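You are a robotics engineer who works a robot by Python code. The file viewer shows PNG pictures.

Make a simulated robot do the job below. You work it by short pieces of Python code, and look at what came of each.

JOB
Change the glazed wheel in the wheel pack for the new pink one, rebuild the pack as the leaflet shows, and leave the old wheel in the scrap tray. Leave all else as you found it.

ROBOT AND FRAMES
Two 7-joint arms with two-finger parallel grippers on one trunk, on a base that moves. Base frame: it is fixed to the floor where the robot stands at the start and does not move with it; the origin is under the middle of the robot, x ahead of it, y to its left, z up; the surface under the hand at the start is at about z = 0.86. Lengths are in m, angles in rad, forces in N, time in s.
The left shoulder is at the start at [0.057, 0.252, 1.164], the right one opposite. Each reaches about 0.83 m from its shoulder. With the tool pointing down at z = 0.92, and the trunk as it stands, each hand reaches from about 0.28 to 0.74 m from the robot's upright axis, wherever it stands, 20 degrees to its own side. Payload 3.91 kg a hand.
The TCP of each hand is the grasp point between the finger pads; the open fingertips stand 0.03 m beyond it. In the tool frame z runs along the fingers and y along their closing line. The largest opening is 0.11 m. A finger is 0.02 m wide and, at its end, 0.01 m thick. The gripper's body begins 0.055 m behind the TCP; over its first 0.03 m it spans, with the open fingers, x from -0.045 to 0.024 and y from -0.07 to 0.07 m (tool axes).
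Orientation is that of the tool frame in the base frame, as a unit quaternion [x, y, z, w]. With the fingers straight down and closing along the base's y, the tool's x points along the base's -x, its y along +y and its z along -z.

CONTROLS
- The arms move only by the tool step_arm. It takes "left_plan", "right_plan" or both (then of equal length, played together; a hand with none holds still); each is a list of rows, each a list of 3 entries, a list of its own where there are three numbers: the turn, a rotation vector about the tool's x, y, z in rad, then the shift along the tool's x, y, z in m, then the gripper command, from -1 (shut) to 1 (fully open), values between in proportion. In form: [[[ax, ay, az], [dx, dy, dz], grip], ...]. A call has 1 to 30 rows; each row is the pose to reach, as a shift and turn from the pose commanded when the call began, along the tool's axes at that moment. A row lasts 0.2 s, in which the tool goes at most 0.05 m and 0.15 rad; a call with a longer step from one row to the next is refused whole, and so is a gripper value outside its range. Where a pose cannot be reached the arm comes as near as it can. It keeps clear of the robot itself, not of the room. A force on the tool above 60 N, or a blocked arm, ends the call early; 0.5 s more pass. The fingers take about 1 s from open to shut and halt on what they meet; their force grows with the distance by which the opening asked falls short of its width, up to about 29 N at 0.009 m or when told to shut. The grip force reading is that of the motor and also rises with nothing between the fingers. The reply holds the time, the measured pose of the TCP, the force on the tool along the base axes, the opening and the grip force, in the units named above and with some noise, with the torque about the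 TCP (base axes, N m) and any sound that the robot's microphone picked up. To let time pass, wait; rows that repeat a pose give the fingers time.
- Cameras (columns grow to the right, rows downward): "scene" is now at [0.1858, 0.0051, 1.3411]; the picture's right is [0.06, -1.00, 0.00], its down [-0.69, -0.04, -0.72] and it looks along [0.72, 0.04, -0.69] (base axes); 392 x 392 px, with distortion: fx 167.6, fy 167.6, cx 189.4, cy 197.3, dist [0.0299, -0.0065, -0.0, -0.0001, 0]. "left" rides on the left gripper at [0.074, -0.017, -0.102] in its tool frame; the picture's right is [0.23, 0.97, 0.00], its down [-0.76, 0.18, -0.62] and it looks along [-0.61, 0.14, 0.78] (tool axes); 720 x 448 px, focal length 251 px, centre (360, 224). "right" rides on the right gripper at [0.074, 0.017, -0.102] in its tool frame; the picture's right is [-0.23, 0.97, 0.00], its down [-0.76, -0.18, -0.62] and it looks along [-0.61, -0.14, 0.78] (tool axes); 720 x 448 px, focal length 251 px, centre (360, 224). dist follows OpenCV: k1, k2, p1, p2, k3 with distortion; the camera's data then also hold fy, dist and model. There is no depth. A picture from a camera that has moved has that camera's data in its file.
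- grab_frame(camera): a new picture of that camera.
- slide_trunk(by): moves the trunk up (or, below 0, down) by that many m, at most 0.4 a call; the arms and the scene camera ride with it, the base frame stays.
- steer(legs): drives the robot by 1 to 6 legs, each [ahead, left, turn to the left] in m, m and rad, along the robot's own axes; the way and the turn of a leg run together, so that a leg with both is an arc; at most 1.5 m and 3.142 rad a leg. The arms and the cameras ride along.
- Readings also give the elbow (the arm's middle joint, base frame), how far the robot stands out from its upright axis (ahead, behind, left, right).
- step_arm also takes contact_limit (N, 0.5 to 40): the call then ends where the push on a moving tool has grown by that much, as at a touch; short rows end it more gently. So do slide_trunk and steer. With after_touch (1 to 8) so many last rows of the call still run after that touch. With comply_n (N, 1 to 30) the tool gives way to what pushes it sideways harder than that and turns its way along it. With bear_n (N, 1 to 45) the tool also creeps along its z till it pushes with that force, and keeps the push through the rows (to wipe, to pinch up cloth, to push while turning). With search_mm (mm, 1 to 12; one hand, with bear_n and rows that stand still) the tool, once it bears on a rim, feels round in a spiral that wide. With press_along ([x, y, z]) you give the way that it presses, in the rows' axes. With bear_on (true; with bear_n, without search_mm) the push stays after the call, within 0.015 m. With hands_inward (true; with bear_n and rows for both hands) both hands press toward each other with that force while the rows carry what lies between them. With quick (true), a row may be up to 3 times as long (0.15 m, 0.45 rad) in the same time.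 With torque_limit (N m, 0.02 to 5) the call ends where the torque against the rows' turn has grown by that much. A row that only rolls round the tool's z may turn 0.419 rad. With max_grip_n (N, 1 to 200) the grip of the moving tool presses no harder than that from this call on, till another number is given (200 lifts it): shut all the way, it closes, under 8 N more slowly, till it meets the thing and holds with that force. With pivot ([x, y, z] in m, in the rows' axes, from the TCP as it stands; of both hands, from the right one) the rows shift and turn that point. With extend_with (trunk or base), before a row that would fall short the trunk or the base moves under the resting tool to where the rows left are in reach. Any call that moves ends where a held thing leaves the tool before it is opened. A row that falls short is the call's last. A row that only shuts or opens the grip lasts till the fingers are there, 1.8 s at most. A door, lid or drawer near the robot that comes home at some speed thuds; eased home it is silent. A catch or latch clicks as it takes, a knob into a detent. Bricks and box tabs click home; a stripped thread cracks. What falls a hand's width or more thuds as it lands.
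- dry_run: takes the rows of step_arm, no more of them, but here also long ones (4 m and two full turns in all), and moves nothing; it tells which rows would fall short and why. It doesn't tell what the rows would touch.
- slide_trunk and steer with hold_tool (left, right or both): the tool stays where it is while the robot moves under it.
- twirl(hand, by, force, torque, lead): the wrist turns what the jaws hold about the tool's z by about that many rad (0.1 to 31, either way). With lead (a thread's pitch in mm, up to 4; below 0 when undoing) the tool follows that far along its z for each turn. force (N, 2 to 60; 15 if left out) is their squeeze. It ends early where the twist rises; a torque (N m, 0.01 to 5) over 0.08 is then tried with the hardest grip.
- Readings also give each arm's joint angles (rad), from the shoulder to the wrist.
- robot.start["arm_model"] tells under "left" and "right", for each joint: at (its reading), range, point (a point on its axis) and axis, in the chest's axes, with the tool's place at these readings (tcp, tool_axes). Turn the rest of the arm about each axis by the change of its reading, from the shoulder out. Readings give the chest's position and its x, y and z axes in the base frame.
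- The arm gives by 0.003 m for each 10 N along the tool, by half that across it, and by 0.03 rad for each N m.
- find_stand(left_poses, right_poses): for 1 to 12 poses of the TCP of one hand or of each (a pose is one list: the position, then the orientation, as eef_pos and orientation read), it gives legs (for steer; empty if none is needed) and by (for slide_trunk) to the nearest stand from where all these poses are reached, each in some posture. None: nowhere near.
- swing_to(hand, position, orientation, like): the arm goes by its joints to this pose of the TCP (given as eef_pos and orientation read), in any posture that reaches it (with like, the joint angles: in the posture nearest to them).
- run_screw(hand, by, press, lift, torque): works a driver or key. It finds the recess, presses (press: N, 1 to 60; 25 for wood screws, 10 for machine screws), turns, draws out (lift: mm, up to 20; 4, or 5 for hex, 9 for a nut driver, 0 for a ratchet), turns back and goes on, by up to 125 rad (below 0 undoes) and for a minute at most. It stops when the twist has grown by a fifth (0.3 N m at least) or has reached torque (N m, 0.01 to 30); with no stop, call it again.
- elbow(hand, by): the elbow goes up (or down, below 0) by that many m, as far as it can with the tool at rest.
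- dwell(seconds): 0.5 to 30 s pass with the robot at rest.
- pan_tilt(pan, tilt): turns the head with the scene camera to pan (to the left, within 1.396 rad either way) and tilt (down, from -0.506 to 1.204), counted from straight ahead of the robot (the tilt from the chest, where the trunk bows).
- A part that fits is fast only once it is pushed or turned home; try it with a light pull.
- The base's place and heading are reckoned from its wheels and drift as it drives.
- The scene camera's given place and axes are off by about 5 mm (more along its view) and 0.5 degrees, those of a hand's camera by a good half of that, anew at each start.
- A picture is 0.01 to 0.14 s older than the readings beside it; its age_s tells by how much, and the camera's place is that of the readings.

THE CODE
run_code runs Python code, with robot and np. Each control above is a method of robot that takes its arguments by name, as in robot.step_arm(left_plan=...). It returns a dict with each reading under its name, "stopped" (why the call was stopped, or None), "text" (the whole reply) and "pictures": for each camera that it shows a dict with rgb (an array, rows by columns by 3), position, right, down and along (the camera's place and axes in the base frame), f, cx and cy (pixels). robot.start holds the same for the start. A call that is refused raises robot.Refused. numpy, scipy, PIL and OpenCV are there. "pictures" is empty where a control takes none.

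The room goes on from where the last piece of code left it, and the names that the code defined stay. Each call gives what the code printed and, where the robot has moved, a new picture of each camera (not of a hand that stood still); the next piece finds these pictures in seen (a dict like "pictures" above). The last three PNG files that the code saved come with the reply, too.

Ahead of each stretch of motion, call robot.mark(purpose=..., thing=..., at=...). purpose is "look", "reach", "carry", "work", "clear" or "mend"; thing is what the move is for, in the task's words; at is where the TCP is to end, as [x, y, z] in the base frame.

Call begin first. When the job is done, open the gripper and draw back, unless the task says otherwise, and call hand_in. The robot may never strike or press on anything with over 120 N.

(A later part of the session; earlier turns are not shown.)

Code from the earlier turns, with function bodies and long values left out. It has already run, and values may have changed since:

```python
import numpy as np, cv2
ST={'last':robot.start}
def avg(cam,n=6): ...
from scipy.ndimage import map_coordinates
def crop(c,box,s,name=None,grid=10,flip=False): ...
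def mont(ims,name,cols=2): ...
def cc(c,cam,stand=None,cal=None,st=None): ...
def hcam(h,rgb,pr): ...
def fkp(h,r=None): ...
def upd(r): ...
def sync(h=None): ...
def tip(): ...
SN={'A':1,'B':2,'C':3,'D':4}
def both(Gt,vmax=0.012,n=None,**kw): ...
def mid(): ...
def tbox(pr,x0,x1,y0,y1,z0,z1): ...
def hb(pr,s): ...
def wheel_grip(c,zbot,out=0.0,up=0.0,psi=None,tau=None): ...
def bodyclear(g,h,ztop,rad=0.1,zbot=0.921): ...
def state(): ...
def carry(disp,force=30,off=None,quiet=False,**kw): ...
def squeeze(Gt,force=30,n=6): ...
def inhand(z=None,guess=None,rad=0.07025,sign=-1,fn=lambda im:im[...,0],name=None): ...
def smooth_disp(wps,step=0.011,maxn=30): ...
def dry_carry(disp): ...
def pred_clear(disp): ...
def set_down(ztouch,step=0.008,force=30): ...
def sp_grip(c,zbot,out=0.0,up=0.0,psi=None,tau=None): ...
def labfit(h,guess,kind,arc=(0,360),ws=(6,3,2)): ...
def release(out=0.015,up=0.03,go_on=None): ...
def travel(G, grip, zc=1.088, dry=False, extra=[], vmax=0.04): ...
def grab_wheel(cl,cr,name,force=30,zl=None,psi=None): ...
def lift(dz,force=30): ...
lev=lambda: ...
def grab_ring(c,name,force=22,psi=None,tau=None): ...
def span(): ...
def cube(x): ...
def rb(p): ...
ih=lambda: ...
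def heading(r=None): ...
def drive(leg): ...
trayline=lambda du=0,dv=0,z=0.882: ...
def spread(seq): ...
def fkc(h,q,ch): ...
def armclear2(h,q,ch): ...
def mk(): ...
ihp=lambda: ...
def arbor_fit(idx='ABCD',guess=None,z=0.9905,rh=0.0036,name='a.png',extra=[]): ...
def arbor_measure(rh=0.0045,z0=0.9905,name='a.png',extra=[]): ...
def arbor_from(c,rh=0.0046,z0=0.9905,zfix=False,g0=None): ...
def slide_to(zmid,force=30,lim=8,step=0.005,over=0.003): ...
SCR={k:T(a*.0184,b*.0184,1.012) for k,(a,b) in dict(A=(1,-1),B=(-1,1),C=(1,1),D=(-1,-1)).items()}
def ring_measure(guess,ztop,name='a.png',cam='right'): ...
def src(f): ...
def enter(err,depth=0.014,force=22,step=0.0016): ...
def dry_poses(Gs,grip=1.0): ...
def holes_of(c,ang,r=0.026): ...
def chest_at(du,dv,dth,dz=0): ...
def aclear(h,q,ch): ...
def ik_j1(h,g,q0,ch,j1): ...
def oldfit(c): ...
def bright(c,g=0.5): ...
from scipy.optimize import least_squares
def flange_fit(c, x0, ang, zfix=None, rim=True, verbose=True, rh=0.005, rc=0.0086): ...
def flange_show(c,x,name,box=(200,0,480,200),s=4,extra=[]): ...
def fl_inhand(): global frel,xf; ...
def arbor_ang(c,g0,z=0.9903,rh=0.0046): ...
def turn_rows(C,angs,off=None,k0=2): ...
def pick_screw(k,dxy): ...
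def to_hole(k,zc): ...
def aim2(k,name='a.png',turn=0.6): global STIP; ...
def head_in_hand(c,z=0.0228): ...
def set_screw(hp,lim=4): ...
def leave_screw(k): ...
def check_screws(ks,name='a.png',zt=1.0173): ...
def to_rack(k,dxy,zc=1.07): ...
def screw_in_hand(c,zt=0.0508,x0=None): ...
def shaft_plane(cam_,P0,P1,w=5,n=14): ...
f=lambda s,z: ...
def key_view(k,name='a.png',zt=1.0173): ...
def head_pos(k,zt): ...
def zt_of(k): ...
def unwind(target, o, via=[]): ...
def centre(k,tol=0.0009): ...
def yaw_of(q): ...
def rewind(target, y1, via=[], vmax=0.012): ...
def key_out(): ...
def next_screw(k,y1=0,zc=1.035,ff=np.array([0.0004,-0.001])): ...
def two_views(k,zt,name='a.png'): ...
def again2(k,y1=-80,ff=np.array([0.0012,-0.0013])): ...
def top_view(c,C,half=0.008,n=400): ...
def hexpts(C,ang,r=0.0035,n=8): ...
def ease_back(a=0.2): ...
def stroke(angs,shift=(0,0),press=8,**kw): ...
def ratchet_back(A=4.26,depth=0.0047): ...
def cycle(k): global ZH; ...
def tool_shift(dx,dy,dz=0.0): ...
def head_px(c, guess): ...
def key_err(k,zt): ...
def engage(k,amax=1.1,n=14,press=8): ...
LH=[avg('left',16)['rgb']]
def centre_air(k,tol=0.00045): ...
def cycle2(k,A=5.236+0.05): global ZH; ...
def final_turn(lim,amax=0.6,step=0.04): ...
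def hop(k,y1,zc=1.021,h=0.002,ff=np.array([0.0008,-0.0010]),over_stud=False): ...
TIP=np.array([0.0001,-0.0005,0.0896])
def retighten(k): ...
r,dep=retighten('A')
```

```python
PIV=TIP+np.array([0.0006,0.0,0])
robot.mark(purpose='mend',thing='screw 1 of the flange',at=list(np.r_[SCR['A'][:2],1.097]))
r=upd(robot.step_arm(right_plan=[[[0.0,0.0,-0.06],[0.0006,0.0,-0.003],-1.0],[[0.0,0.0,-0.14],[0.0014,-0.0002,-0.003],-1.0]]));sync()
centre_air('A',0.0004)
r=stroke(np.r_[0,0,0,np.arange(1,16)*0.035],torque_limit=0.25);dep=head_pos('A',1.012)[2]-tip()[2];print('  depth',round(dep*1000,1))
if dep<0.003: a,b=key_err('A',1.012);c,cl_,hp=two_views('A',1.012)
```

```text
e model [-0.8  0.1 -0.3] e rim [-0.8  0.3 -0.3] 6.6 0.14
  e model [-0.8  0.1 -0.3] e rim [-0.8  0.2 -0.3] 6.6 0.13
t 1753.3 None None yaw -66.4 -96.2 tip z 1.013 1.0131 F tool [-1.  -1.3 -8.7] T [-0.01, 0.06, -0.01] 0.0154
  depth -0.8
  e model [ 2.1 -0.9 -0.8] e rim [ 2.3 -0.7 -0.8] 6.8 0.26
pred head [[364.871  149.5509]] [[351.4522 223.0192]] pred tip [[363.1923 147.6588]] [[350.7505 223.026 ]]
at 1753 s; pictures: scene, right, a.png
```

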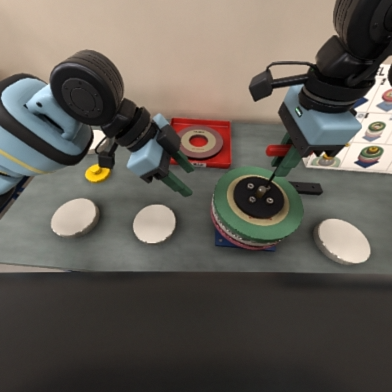

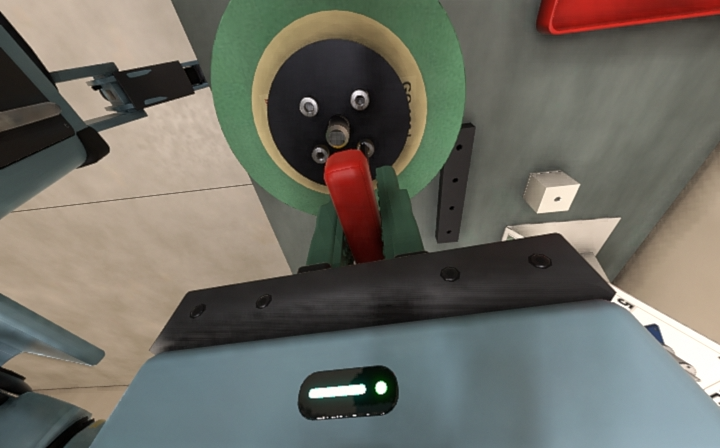

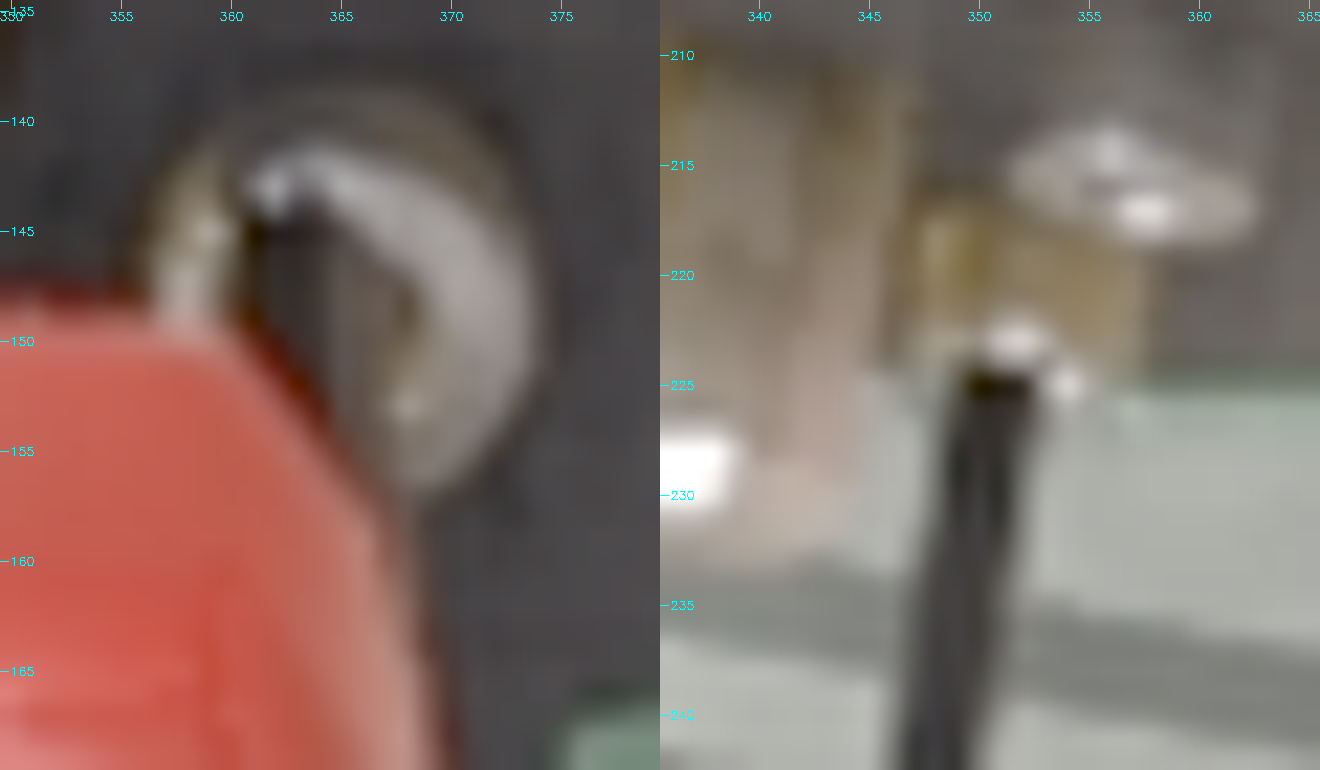

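```python
def turn_back(A,ex,ey,lift=0.0045,down=0.001):
    # (ex,ey): wanted shift of the tip in the present tool axes
    c_,s_=np.cos(-A),np.sin(-A);sx=PIV[0]-(c_*PIV[0]-s_*PIV[1])+ex;sy=PIV[1]-(s_*PIV[0]+c_*PIV[1])+ey;n=max(2,int(np.ceil(abs(A)/0.145)))
    rows=[[[0,0,0.0],[0,0,-lift],-1.0]]+[[[0,0,float(-A*(i+1)/n)],[float(sx*min(1,(i+1)/2)),float(sy*min(1,(i+1)/2)),float(-lift+(down if i==n-1 else 0))],-1.0] for i in range(n)]
    r=upd(robot.step_arm(right_plan=rows));sync();print('  back',r['stopped'],round(yaw_of(fkp('right')[1]),1),r['right_force'])
def wiggle_in(k,sweep=0.56,rad=0.0008,n=26,shift=(0,0)):
    y0=yaw_of(fkp('right')[1]);rows=[[[0.0,0.0,0.0],[float(shift[0]),float(shift[1]),0.0],-1.0]]*2
    for i in range(n):
        a=rad*min(1,(i+1)/4,(n-1-i)/2);rows.append([[0.0,0.0,float(sweep*(i+1)/n)],[float(shift[0]+a*np.cos(i*1.3)),float(shift[1]+a*np.sin(i*1.3)),0.0],-1.0])
    r=upd(robot.step_arm(right_plan=rows,pivot=[float(x) for x in PIV],bear_n=7,torque_limit=0.25));sync();dep=head_pos(k,1.012)[2]-tip()[2]
    print(r['stopped'],'yaw',round(y0,1),round(yaw_of(fkp('right')[1]),1),'depth',round(dep*1000,1),'T',r['right_torque'],r['right_force']);return r,dep
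turn_back(np.radians(38),-0.0025,0.0005)
a,b=key_err('A',1.0125)
e=(a+b)/2
r,dep=wiggle_in('A',shift=(-0.6*e[0],-0.6*e[1]))
if dep<0.003: a,b=key_err('A',1.0125);c,cl_,hp=two_views('A',1.0125)
```

```text
back None -58.3 [-0.7, 0.1, 0.0]
  e model [-0.3 -2.  -0.4] e rim [-0.3 -1.9 -0.4] 6.8 0.07
None yaw -58.3 -90.1 depth -0.7 T [0.0, 0.04, 0.03] [0.6, -1.2, 6.8]
  e model [-0.4 -0.2 -0.2] e rim [-0.  -0.1 -0.2] 6.7 0.1
pred head [[363.3652 147.0847]] [[351.9832 223.8544]] pred tip [[363.1923 147.6588]] [[351.8042 224.04  ]]
at 1761 s; pictures: scene, right, a.png
```

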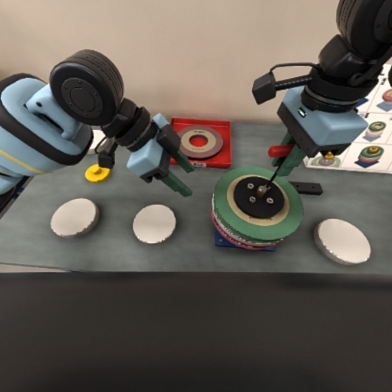

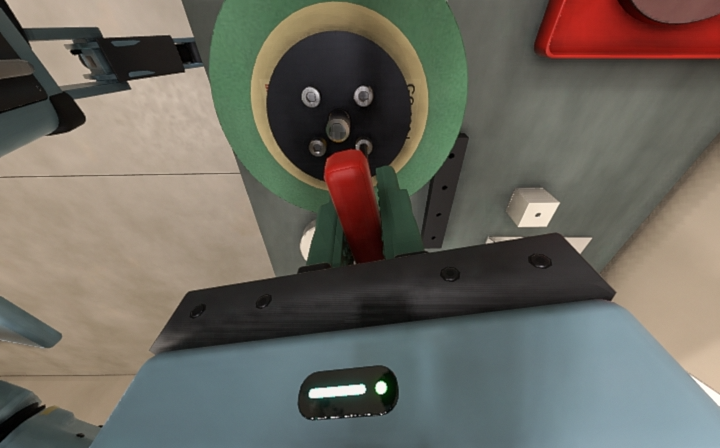

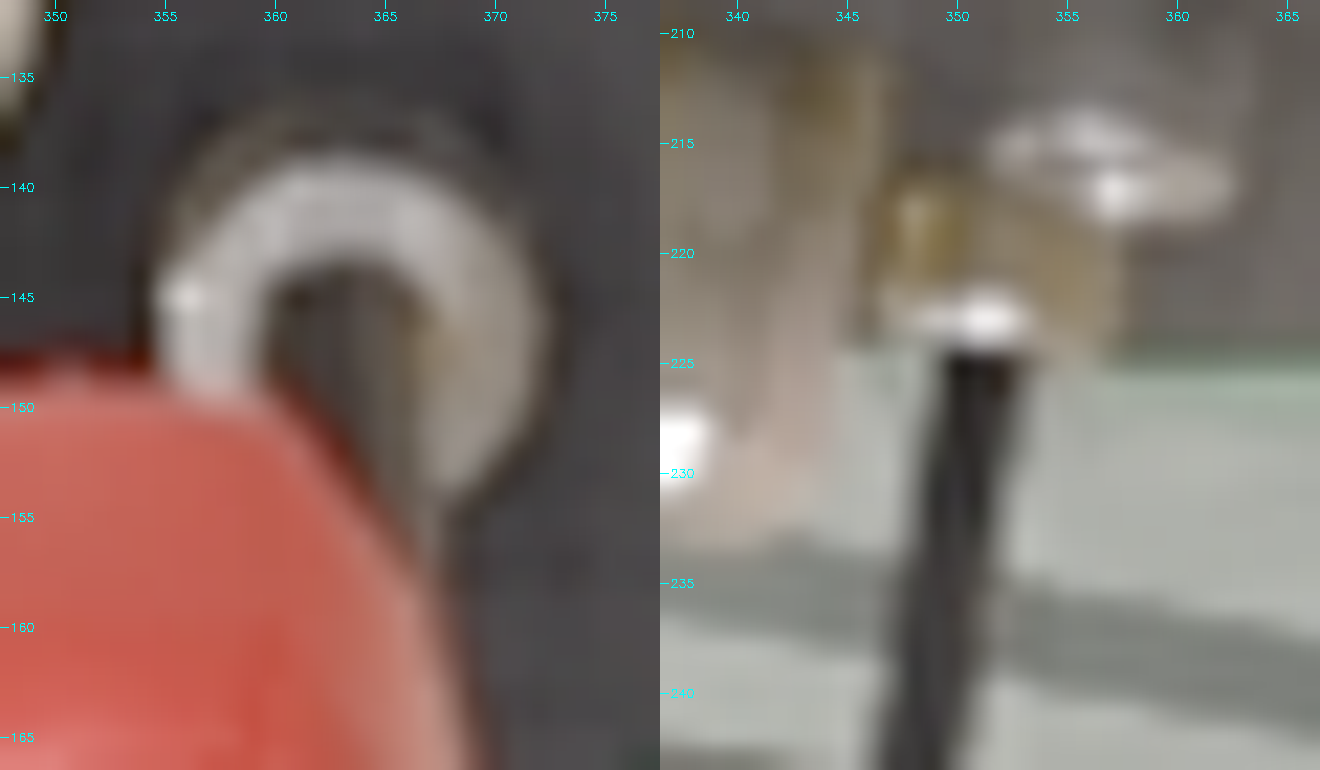

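```python
r,dep=wiggle_in('A',sweep=1.05,n=28,shift=(0.0001,0.0003))
if dep<0.003: a,b=key_err('A',1.0125);c,cl_,hp=two_views('A',1.0125)
```

```text
stopped in row 18 (right hand): the torque grew by the amount asked; the commanded pose is now the measured one yaw -90.1 -123.2 depth 4.2 T [-0.05, 0.07, 0.01] [-0.7, -1.2, 0.1]
at 1767 s; pictures: scene, right
```

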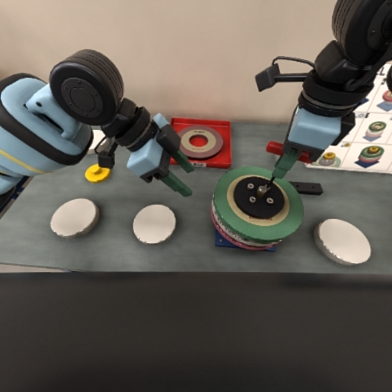

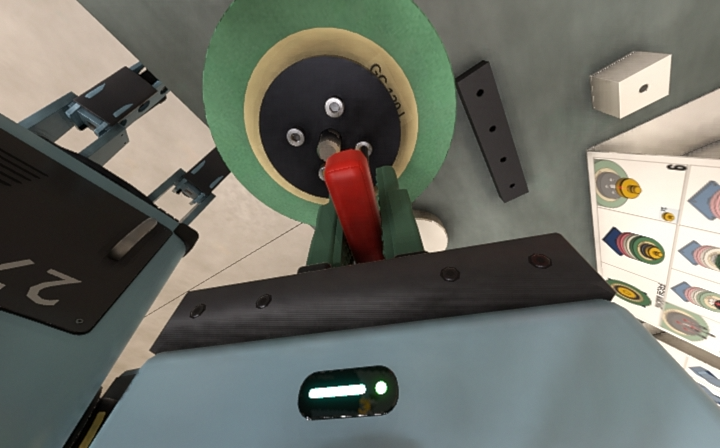

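```python
r=final_turn(0.8,amax=0.24,step=0.04)
```

```text
None None turned deg 13.5 T [0.03, 0.09, 0.4] F [-2.3, -1.0, 0.1] open 0.0154 29.0
at 1768 s; pictures: scene, right
```

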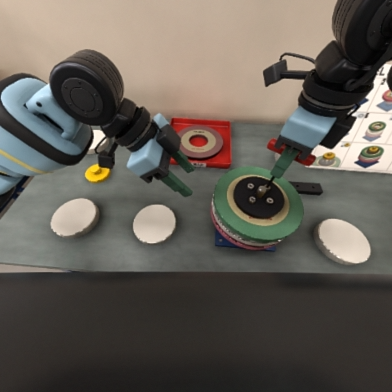

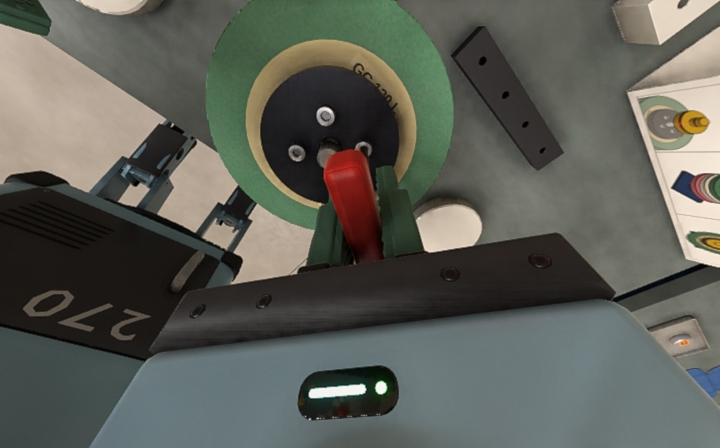

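```python
def tighten(r,goal=0.8):
    for i in range(3):
        tz=r['right_torque'][2]
        if tz>goal-0.04 or r['right_opening']>0.0162 or r['stopped']: break
        r=final_turn(goal-tz+0.06,amax=max(0.08,round((goal-tz)/0.56/0.04)*0.04),step=0.04)
    return r
r=tighten(r)
```

```text
None None turned deg 41.2 T [0.03, 0.03, 0.84] F [0.6, -0.6, 0.6] open 0.0162 29.3
at 1775 s; pictures: scene, right
```

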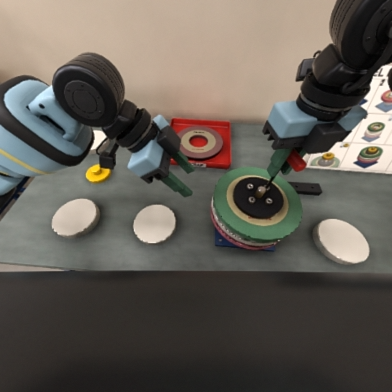

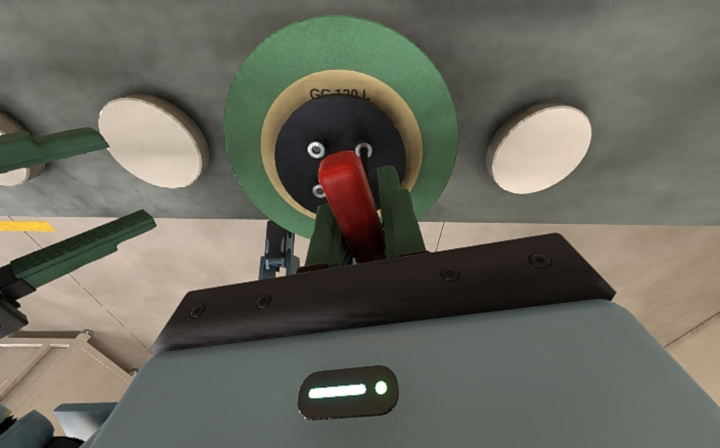

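```python
ENG={'C':-134.0,'D':-54.5}
def finish(k,r):
    r=ease_back(0.1+0.09*(r['right_opening']>0.0158))
    if abs(r['right_torque'][2])>0.15: r=ease_back(0.06*np.sign(r['right_torque'][2]))
    ENG[k]=yaw_of(fkp('right')[1]);print(ENG)
    robot.mark(purpose='clear',thing='screw %d of the flange'%SN[k],at=list(fkp('right')[0]+[0,0,0.01]));key_out()
finish('A',r)
hop('B',-84,zc=1.035,h=0.0025,ff=np.array([0.001,-0.0014]))
a,b=key_err('B',1.0125);c,cl_,hp=two_views('B',1.0125)
```

```text
eased [0.02, -0.01, -0.01] 0.0154 [0.2, -0.4, -1.0]
{'C': -134.0, 'D': -54.5, 'A': np.float64(-168.23082052762032)}
out None [0.9, -0.3, -0.3] 0.0154
rewound 84 11 None [2.147, 0.677, -1.349, 2.147, -1.272, 1.77, -0.286] [-0.3, 0.5, -0.9]
  e model [ 0.3  0.9 -1.5] e rim [ 0.5  1.2 -1.5] 6.7 0.16
pred head [[362.1467 147.5262]] [[324.2805 209.1183]] pred tip [[363.1923 147.6588]] [[324.7458 210.3767]]
at 1779 s; pictures: scene, right, a.png
```

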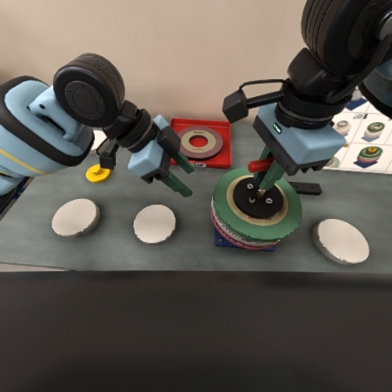

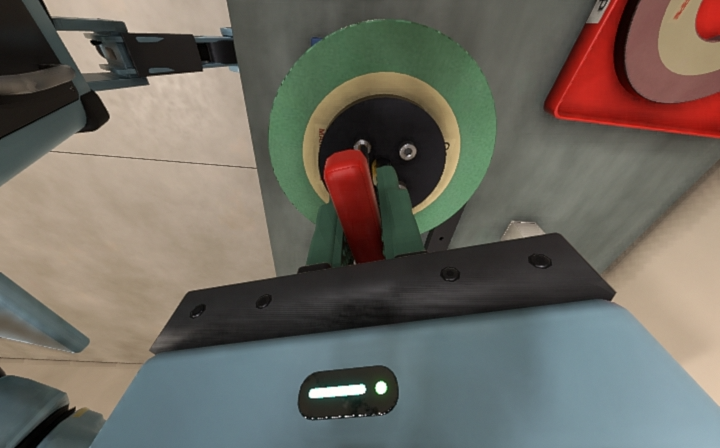

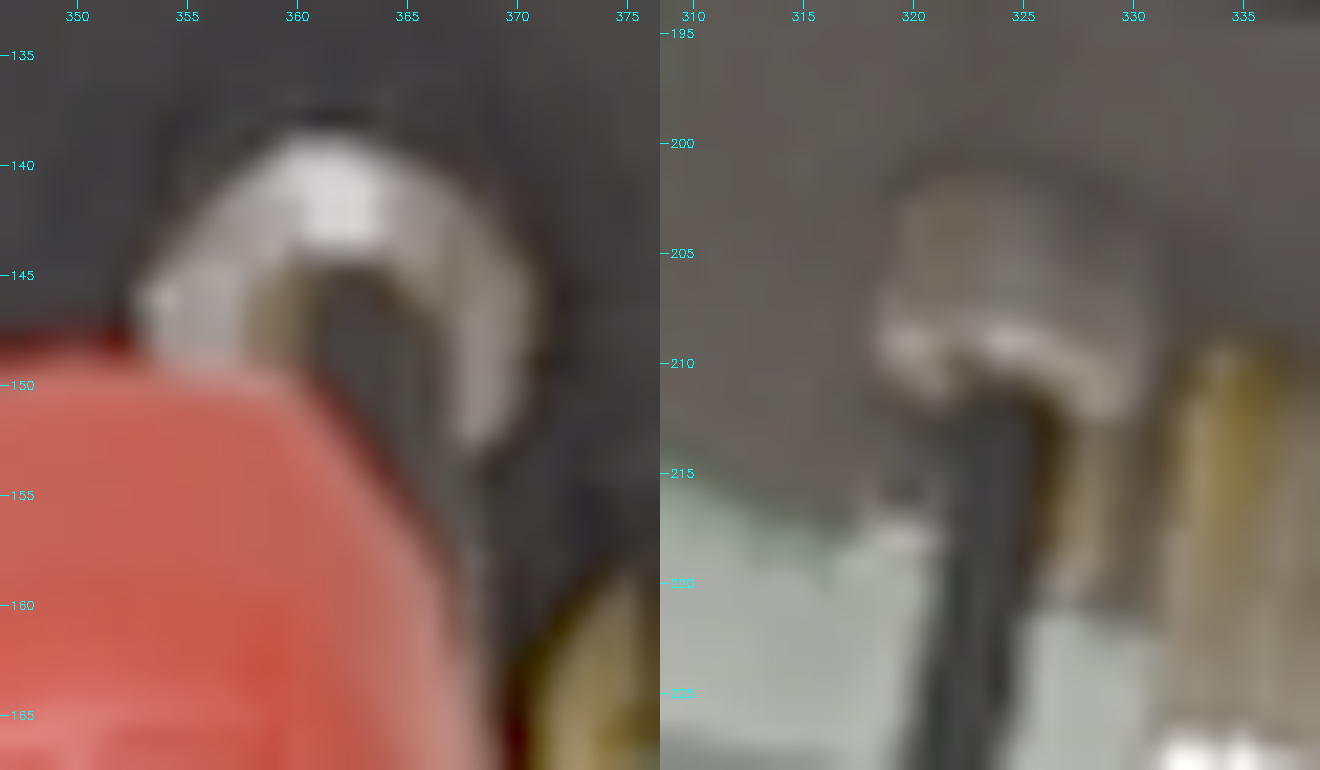

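```python
r=upd(robot.step_arm(right_plan=[[[0.0,0.0,-0.05],[-0.0002,-0.0011,-0.0005],-1.0]]));sync()
r,dep=wiggle_in('B',sweep=1.1,n=28)
if dep<0.003: a,b=key_err('B',1.0125);c,cl_,hp=two_views('B',1.0125)
else:
    r=final_turn(0.8,amax=0.24,step=0.04);r=tighten(r)
```

```text
stopped in row 30 (right hand): the torque grew by the amount asked; the commanded pose is now the measured one yaw -80.7 -142.1 depth 4.0 T [0.03, -0.02, 0.06] [-0.3, 0.9, -0.5]
None None turned deg 13.4 T [0.04, -0.08, 0.41] F [-0.2, 1.7, -0.8] open 0.0154 29.0
None None turned deg -322.0 T [0.0, -0.01, 0.78] F [-2.5, 0.6, -0.2] open 0.016 28.6
at 1797 s; pictures: scene, right
```

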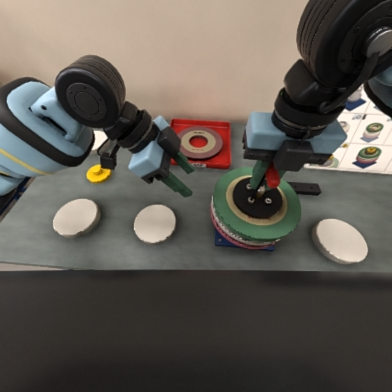

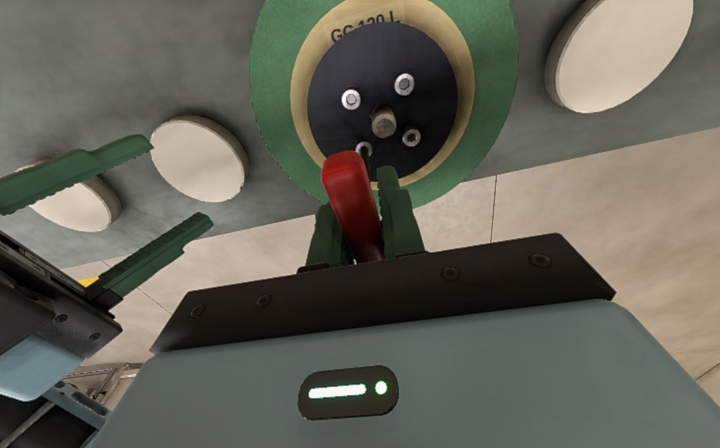

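```python
finish('B',r)
hop('C',-74+12,zc=1.021,h=0.003,ff=np.array([0.0006,-0.0016]))
a,b=key_err('C',1.0125);c,cl_,hp=two_views('C',1.0125)
```

```text
eased [0.04, -0.01, -0.04] 0.0153 [0.6, 0.4, 0.2]
{'C': -134.0, 'D': -54.5, 'A': np.float64(-168.23082052762032), 'B': np.float64(175.81237034891697)}
out None [0.9, 0.3, -0.1] 0.0153
rewound 122 10 None [2.128, 0.67, -1.368, 2.032, -1.323, 1.775, -0.777] [0.0, 0.5, -0.9]
  e model [-0.6 -0.3 -2.3] e rim [-1.  -0.2 -2.3] 6.5 0.11
pred head [[363.3508 145.7303]] [[356.9741 214.9918]] pred tip [[363.1923 147.6588]] [[356.7275 217.0801]]
at 1801 s; pictures: scene, right, a.png
```

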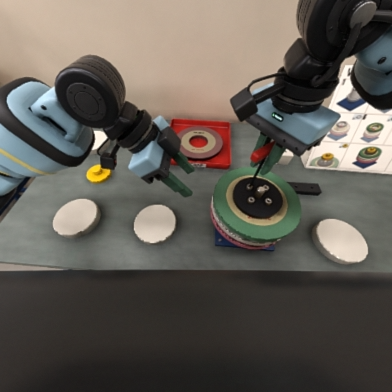

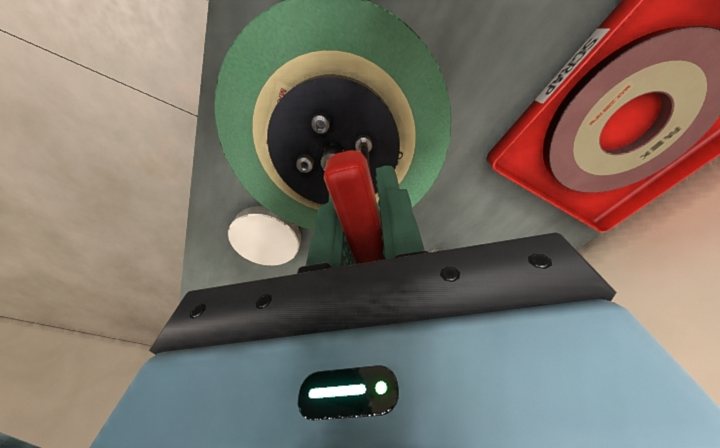

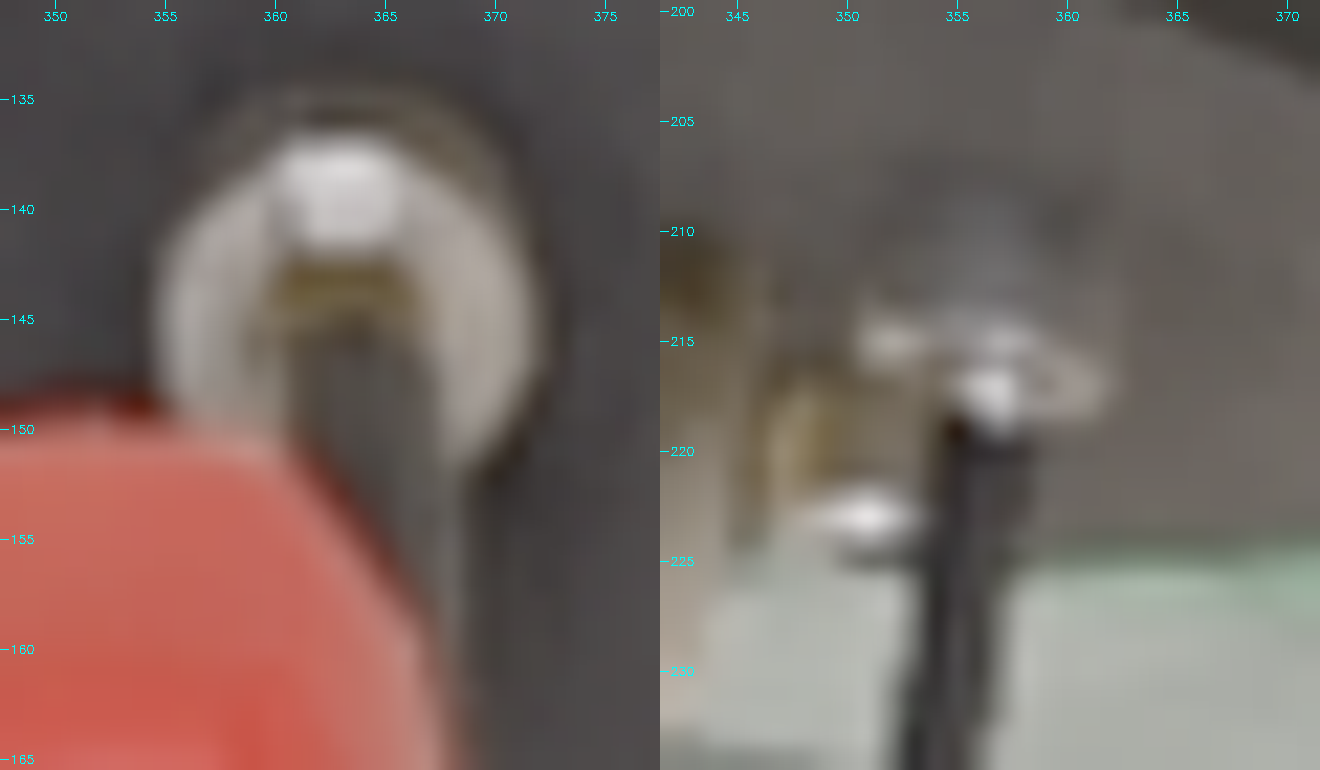

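```python
TIP=np.array([-0.0007,0.0,0.0896]);PIV=TIP+np.array([0.0006,0.0,0])
r=upd(robot.step_arm(right_plan=[[[0.0,0.0,0.03],[0.0016,-0.0003,0.0003],-1.0]]));sync()
r,dep=wiggle_in('C',sweep=1.1,n=28)
if dep<0.003: a,b=key_err('C',1.0125);c,cl_,hp=two_views('C',1.0125)
else:
    r=final_turn(0.8,amax=0.2,step=0.04)
```

```text
stopped in row 13 (right hand): the torque grew by the amount asked; the commanded pose is now the measured one yaw -63.7 -85.9 depth 4.3 T [-0.03, -0.02, 0.08] [-0.4, -1.5, -0.3]
None None turned deg 10.7 T [0.02, -0.03, 0.39] F [-0.7, -1.7, 0.2] open 0.0153 29.0
at 1807 s; pictures: scene, right
```

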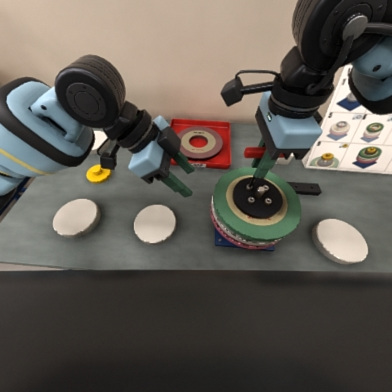

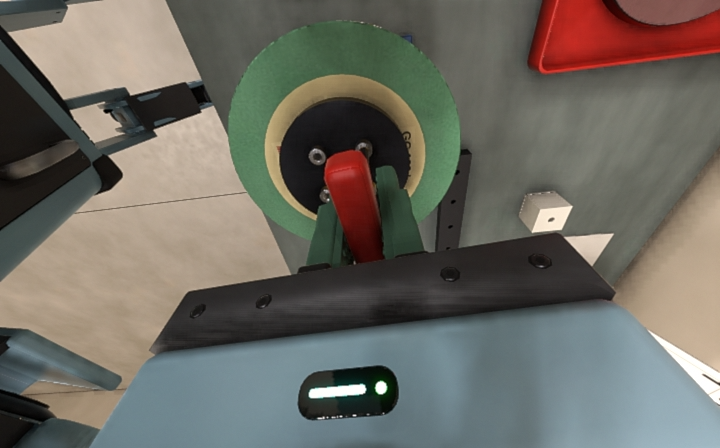

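```python
r=tighten(r)
r2=upd(robot.dwell(seconds=2));print(r2['right_torque'],r2['right_opening'],r2.get('heard'),round(yaw_of(fkp('right')[1]),1))
c,cl_,hp=two_views('C',1.0125)
```

```text
stopped in row 18 (right hand): the torque grew by the amount asked; the commanded pose is now the measured one None turned deg 40.7 T [0.01, 0.05, 0.43] F [0.2, 0.0, -0.4] open 0.0163 28.4
[0.02, 0.03, 0.54] 0.0163 None -137.4
pred head [[363.2015 151.5243]] [[356.2704 214.2012]] pred tip [[364.0326 148.4755]] [[357.6406 210.4843]]
at 1817 s; pictures: scene, right, a.png
```

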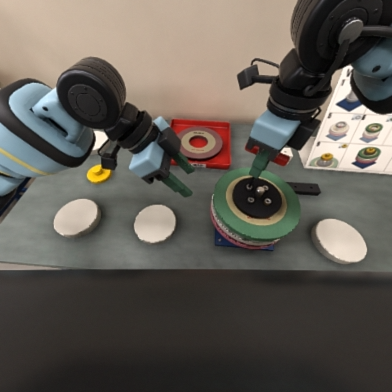

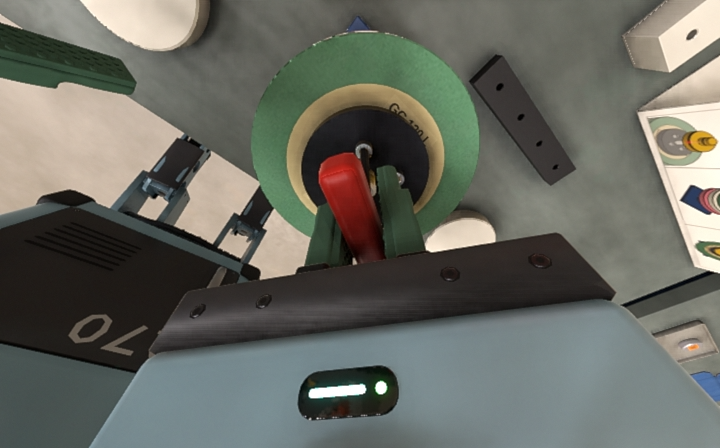

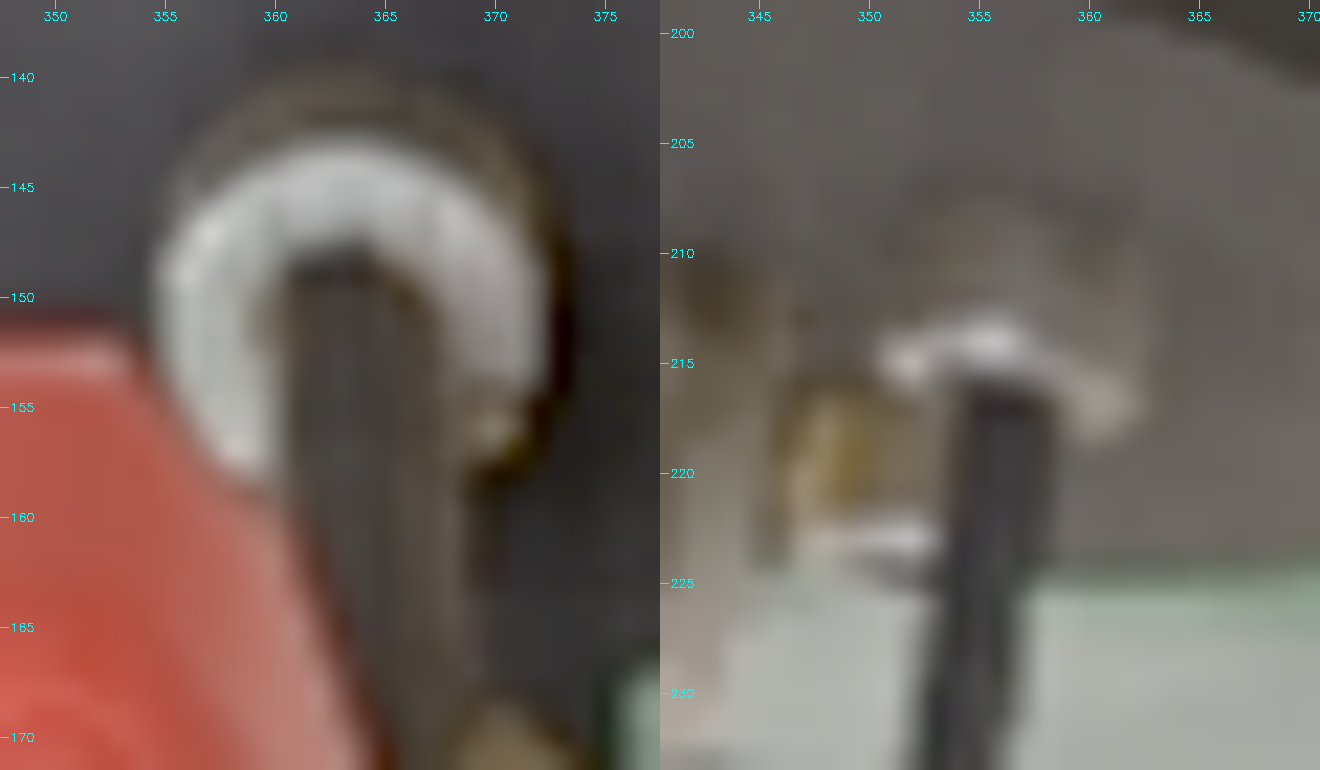

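```python
r=ease_back(0.16)
if abs(r['right_torque'][2])>0.15: r=ease_back(0.06*np.sign(r['right_torque'][2]))
ENG['C']=yaw_of(fkp('right')[1]);print(ENG)
c0_,_,_=two_views('C',1.0125,'b.png')
robot.mark(purpose='clear',thing='screw 3 of the flange',at=list(fkp('right')[0]+[0,0,0.01]));key_out()
hop('D',-114.5+14,zc=1.035,h=0.003,ff=np.array([0.0008,-0.0014]))
def sockets(name,ks='ABC'):
    c=cc(hcam('right',avg('right',24)['rgb'],fkp('right')),'right');ims=[]
    for k in ks:
        C=head_pos(k,1.0125);im=top_view(bright(c,0.7),C,0.007,420).copy()
        for j in range(6):
            a=np.radians(ENG[k]+180+60*j);cv2.line(im,(int(210+170*np.cos(a)),int(210-170*np.sin(a))),(int(210+205*np.cos(a)),int(210-205*np.sin(a))),(255,0,0),2)
        ims.append(im)
    mont(ims,name,3);return c
cS1=sockets('a.png')
```

```text
eased [0.12, -0.02, 0.01] 0.0153 [-0.2, 2.0, -0.4]
{'C': np.float64(-128.8543463510753), 'D': -54.5, 'A': np.float64(-168.23082052762032), 'B': np.float64(175.81237034891697)}
pred head [[363.4441 151.3455]] [[357.0017 214.8842]] pred tip [[364.0326 148.4755]] [[358.2163 211.1549]]
out None [0.2, 0.4, -0.5] 0.0153
rewound 28 9 None [2.126, 0.796, -1.356, 2.194, -1.278, 1.772, -0.07] [0.3, -0.7, -0.5]
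at 1820 s; pictures: scene, right, b.png, a.png
```

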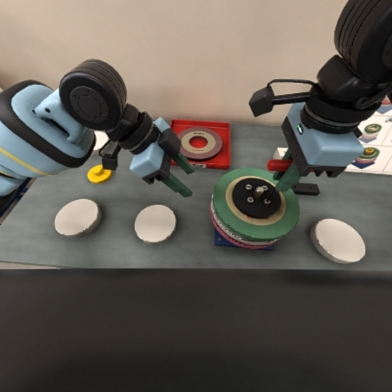

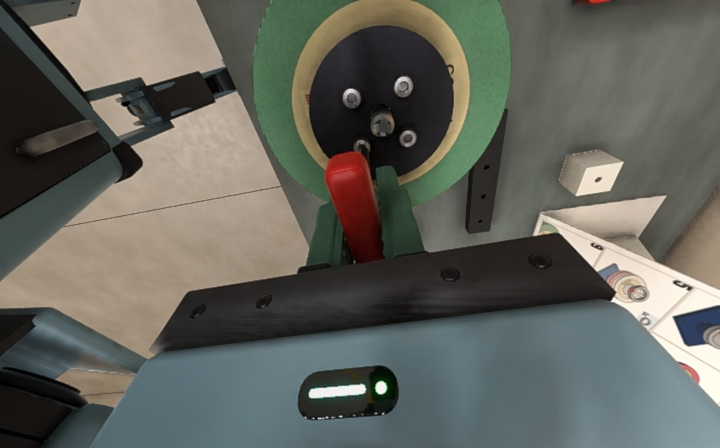

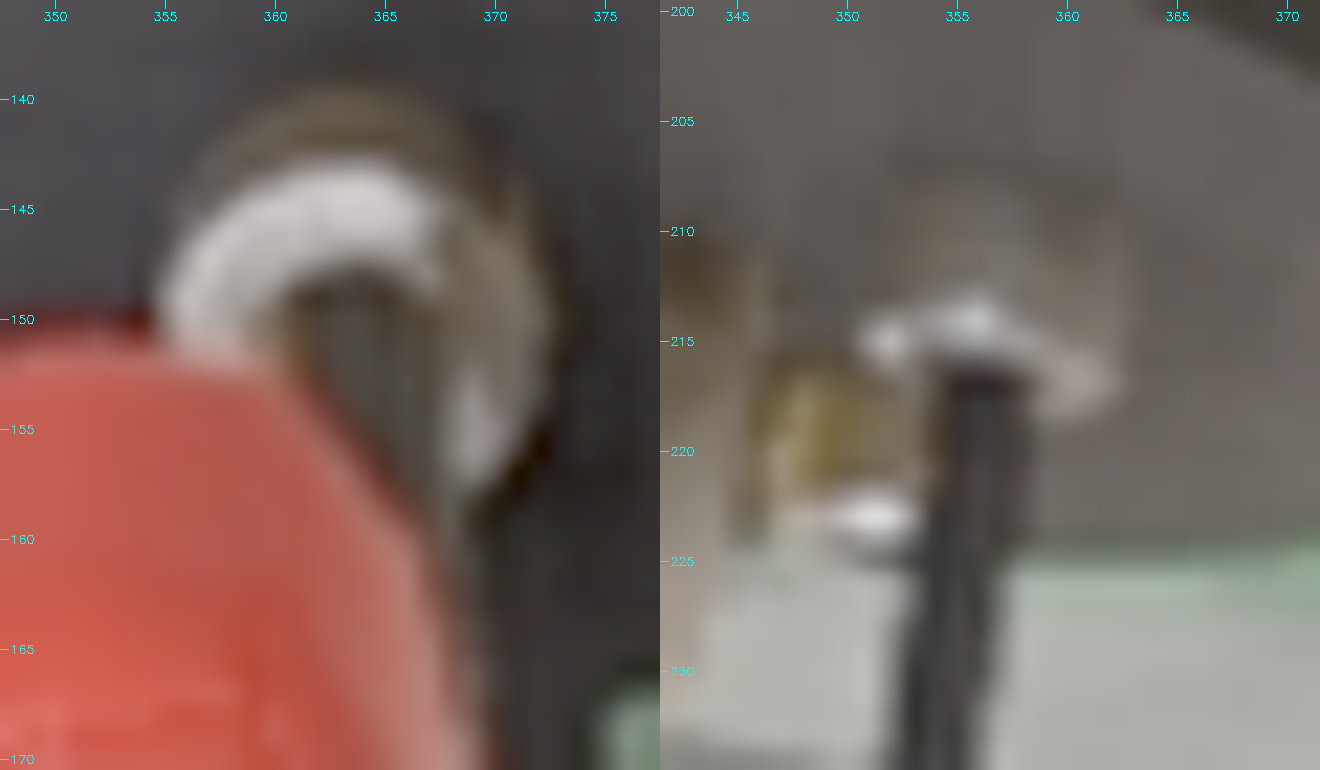

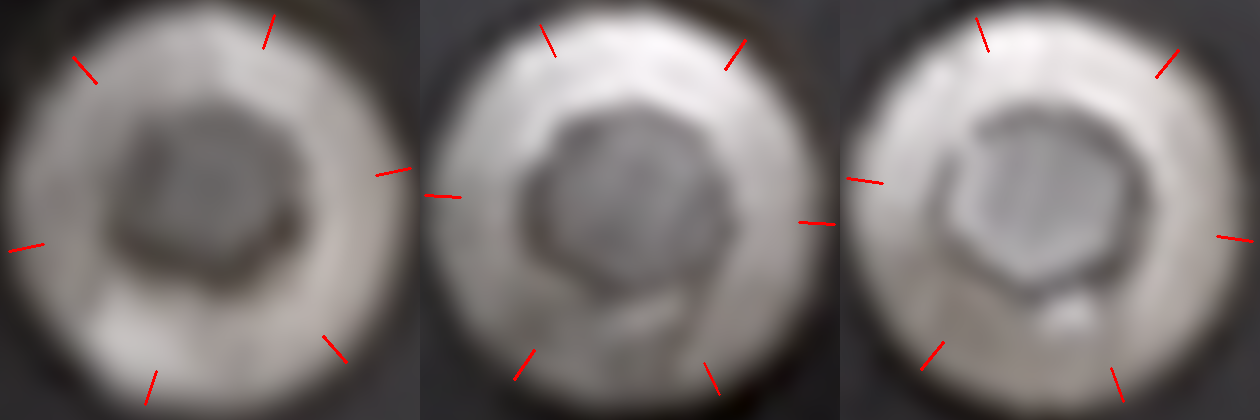

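```python
now=avg('left',24)['rgb'];LH.append(now)
def shift_of(a,b,box):
    g0=a.astype(np.float32).mean(2);g1=b.astype(np.float32).mean(2);x0,y0,x1,y1=box;yy,xx=np.mgrid[y0:y1,x0:x1]
    t=g0[y0:y1,x0:x1];t=(t-t.mean())/t.std()
    def res(s):
        u=map_coordinates(g1,[yy+s[1],xx+s[0]],order=3);u=(u-u.mean())/u.std();return (u-t).ravel()
    s=least_squares(res,[0.01,0.01],diff_step=None,x_scale=1,jac='3-point',method='trf',loss='soft_l1');return s.x.round(2),round(float(np.sqrt(np.mean(s.fun**2))),2)
crop(dict(rgb=now),(250,30,450,240),5,'a.png')
from scipy.ndimage import gaussian_filter
def vedge(im,x0,x1,y0,y1):
    g=im.astype(float);pr=g[y0:y1,x0:x1].mean(1);d=np.linalg.norm(np.diff(pr,axis=0),axis=1);i=d.argmax();lo,hi=max(i-2,0),min(i+3,len(d));w=d[lo:hi];return y0+0.5+(w@np.arange(lo,hi))/w.sum()
```

```text
at 1820 s; pictures: a.png
```

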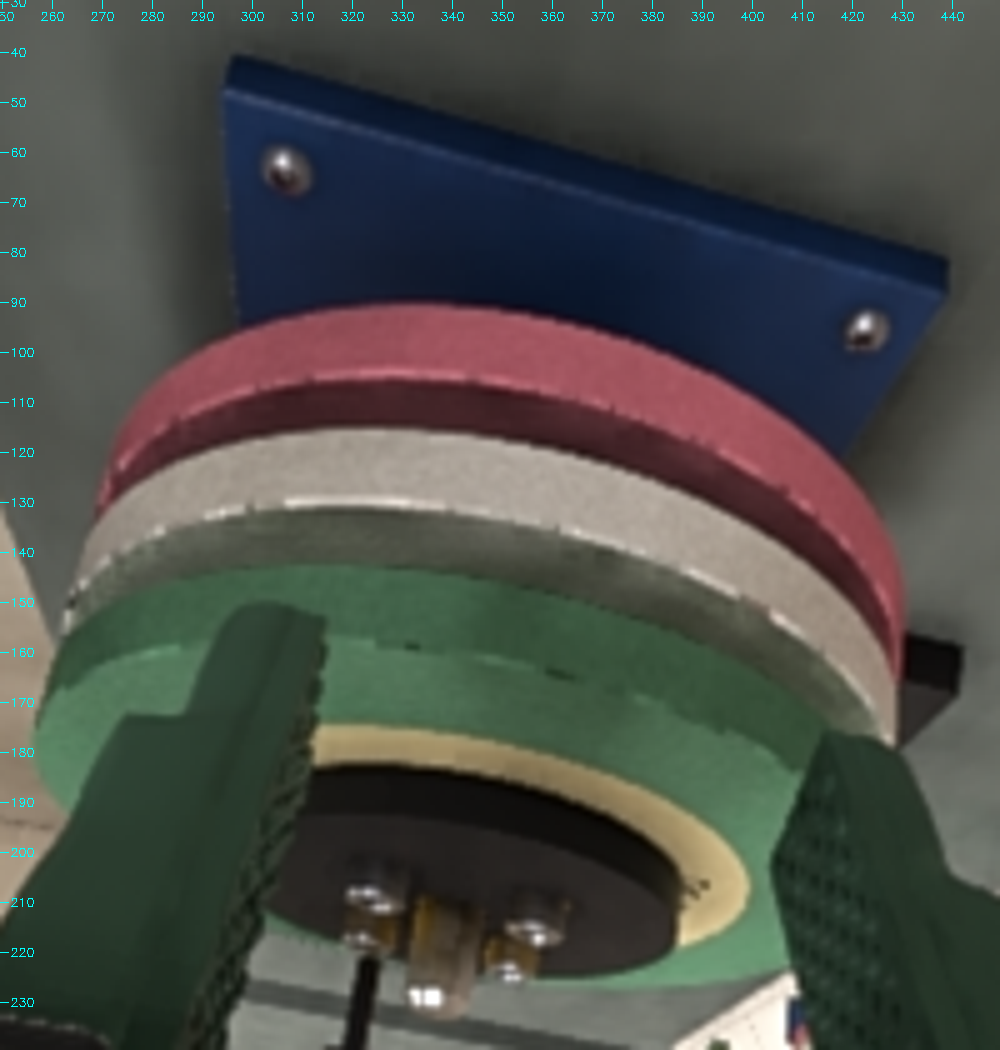

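```python
def edge_line(im,pts,w=3):
    g=im.astype(float);out=[]
    for x,y in pts:
        pr=g[int(y)-w:int(y)+w+2,int(x)];d=np.linalg.norm(np.diff(pr,axis=0),axis=1);i=d.argmax();lo,hi=max(i-1,0),min(i+2,len(d));ww=d[lo:hi];out.append(int(y)-w+0.5+(ww@np.arange(lo,hi))/ww.sum())
    return np.array(out)
def ln(a,b): return [(x,np.interp(x,[p[0] for p in(a+b)],[p[1] for p in(a+b)])) for x in range(a[0][0],b[-1][0])]
E={'plate':ln([(305,43)],[(400,70)]),'pink':ln([(320,90.5),(340,90.5)],[(360,93)]),'white':ln([(310,115.5),(330,115.5)],[(360,119.5)]),'label':ln([(318,175),(340,176)],[(365,181)]),'flange':ln([(318,182.5),(340,183.5)],[(362,188)]),'flange far':ln([(360,225)],[(374,223.5)])}
for k,pts in E.items(): print(k,[np.mean(edge_line(LH[j],pts)-edge_line(LH[0],pts)).round(3) for j in(1,2)])
print('stud',[shift_of(LH[0],LH[j],(329,222,347,237)) for j in(1,2)])
```

```text
plate [np.float64(0.269), np.float64(0.214)]
pink [np.float64(0.331), np.float64(0.151)]
white [np.float64(0.199), np.float64(0.092)]
label [np.float64(0.233), np.float64(0.143)]
flange [np.float64(0.189), np.float64(0.1)]
flange far [np.float64(0.053), np.float64(0.001)]
stud [(array([-0.19,  0.01]), 0.13), (array([-0.46, -0.02]), 0.18)]
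at 1820 s; pictures: none, as the robot has not moved
```

```python
a,b=key_err('D',1.0125);c,cl_,hp=two_views('D',1.0125,'b.png')
```

```text
e model [-0.4  2.  -2.4] e rim [-0.3  2.1 -2.4] 6.6 0.12
pred head [[361.5167 147.4252]] [[323.3065 218.6047]] pred tip [[364.0326 148.4755]] [[324.4895 220.8018]]
at 1820 s; pictures: b.png
```

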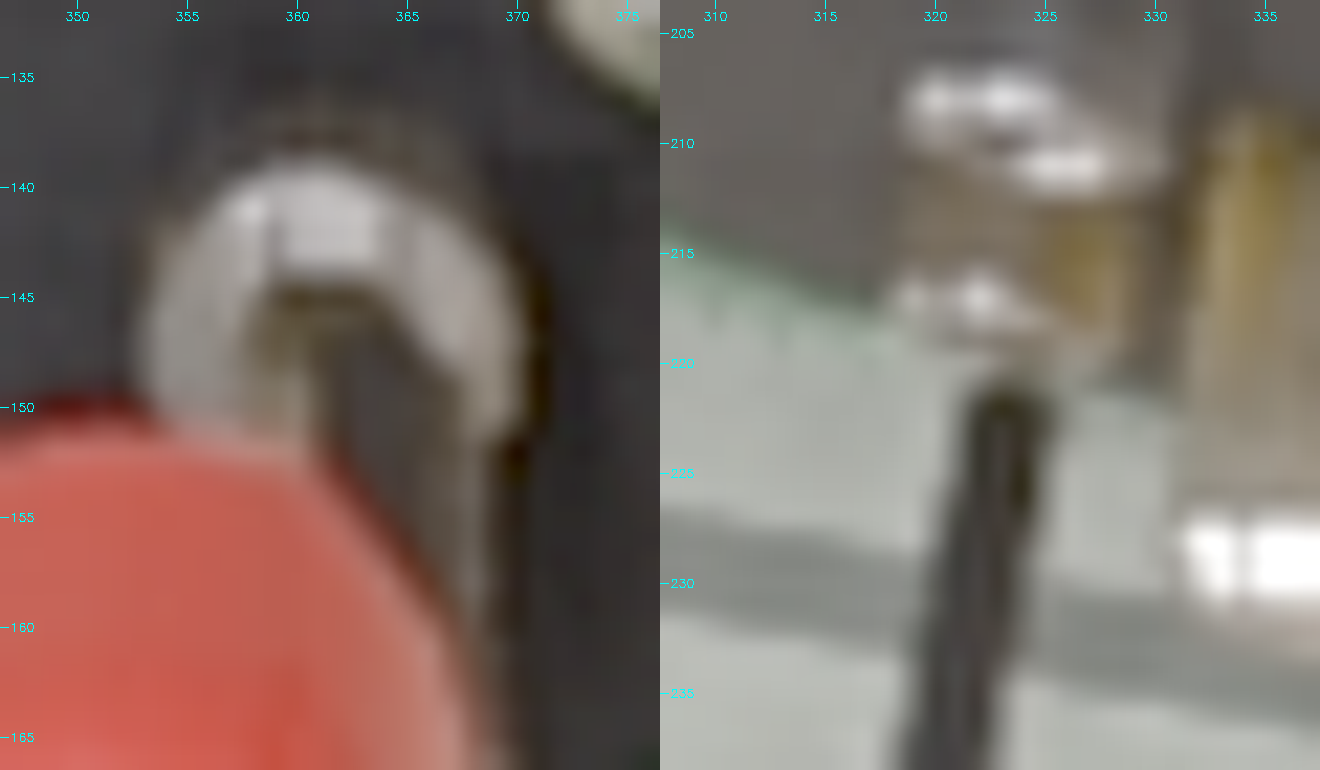

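```python
TIP=np.array([-0.0016,0.0003,0.0896]);PIV=TIP+np.array([0.0006,0.0,0])
r=upd(robot.step_arm(right_plan=[[[0.0,0.0,0.04],[0.0008,-0.0024,0.0003],-1.0]]));sync()
r,dep=wiggle_in('D',sweep=1.1,n=28)
def rim(name=None):
    c=cc(hcam('right',avg('right',24)['rgb'],fkp('right')),'right');x,e=head_px(c,head_pos('D',1.0125));return top_view(bright(c,0.7),x[:3],0.007,420)
RV=[rim()]
if dep>0.003:
    r=final_turn(0.8,amax=0.4,step=0.04);RV.append(rim())
mont(RV,'a.png',3)
```

```text
stopped in row 10 (right hand): the torque grew by the amount asked; the commanded pose is now the measured one yaw -102.8 -116.4 depth 4.2 T [0.03, -0.03, 0.01] [-0.2, -0.4, 0.7]
None None turned deg 22.0 T [0.1, -0.06, 0.54] F [-0.8, 0.3, 0.5] open 0.0153 29.1
at 1827 s; pictures: scene, right, a.png
```

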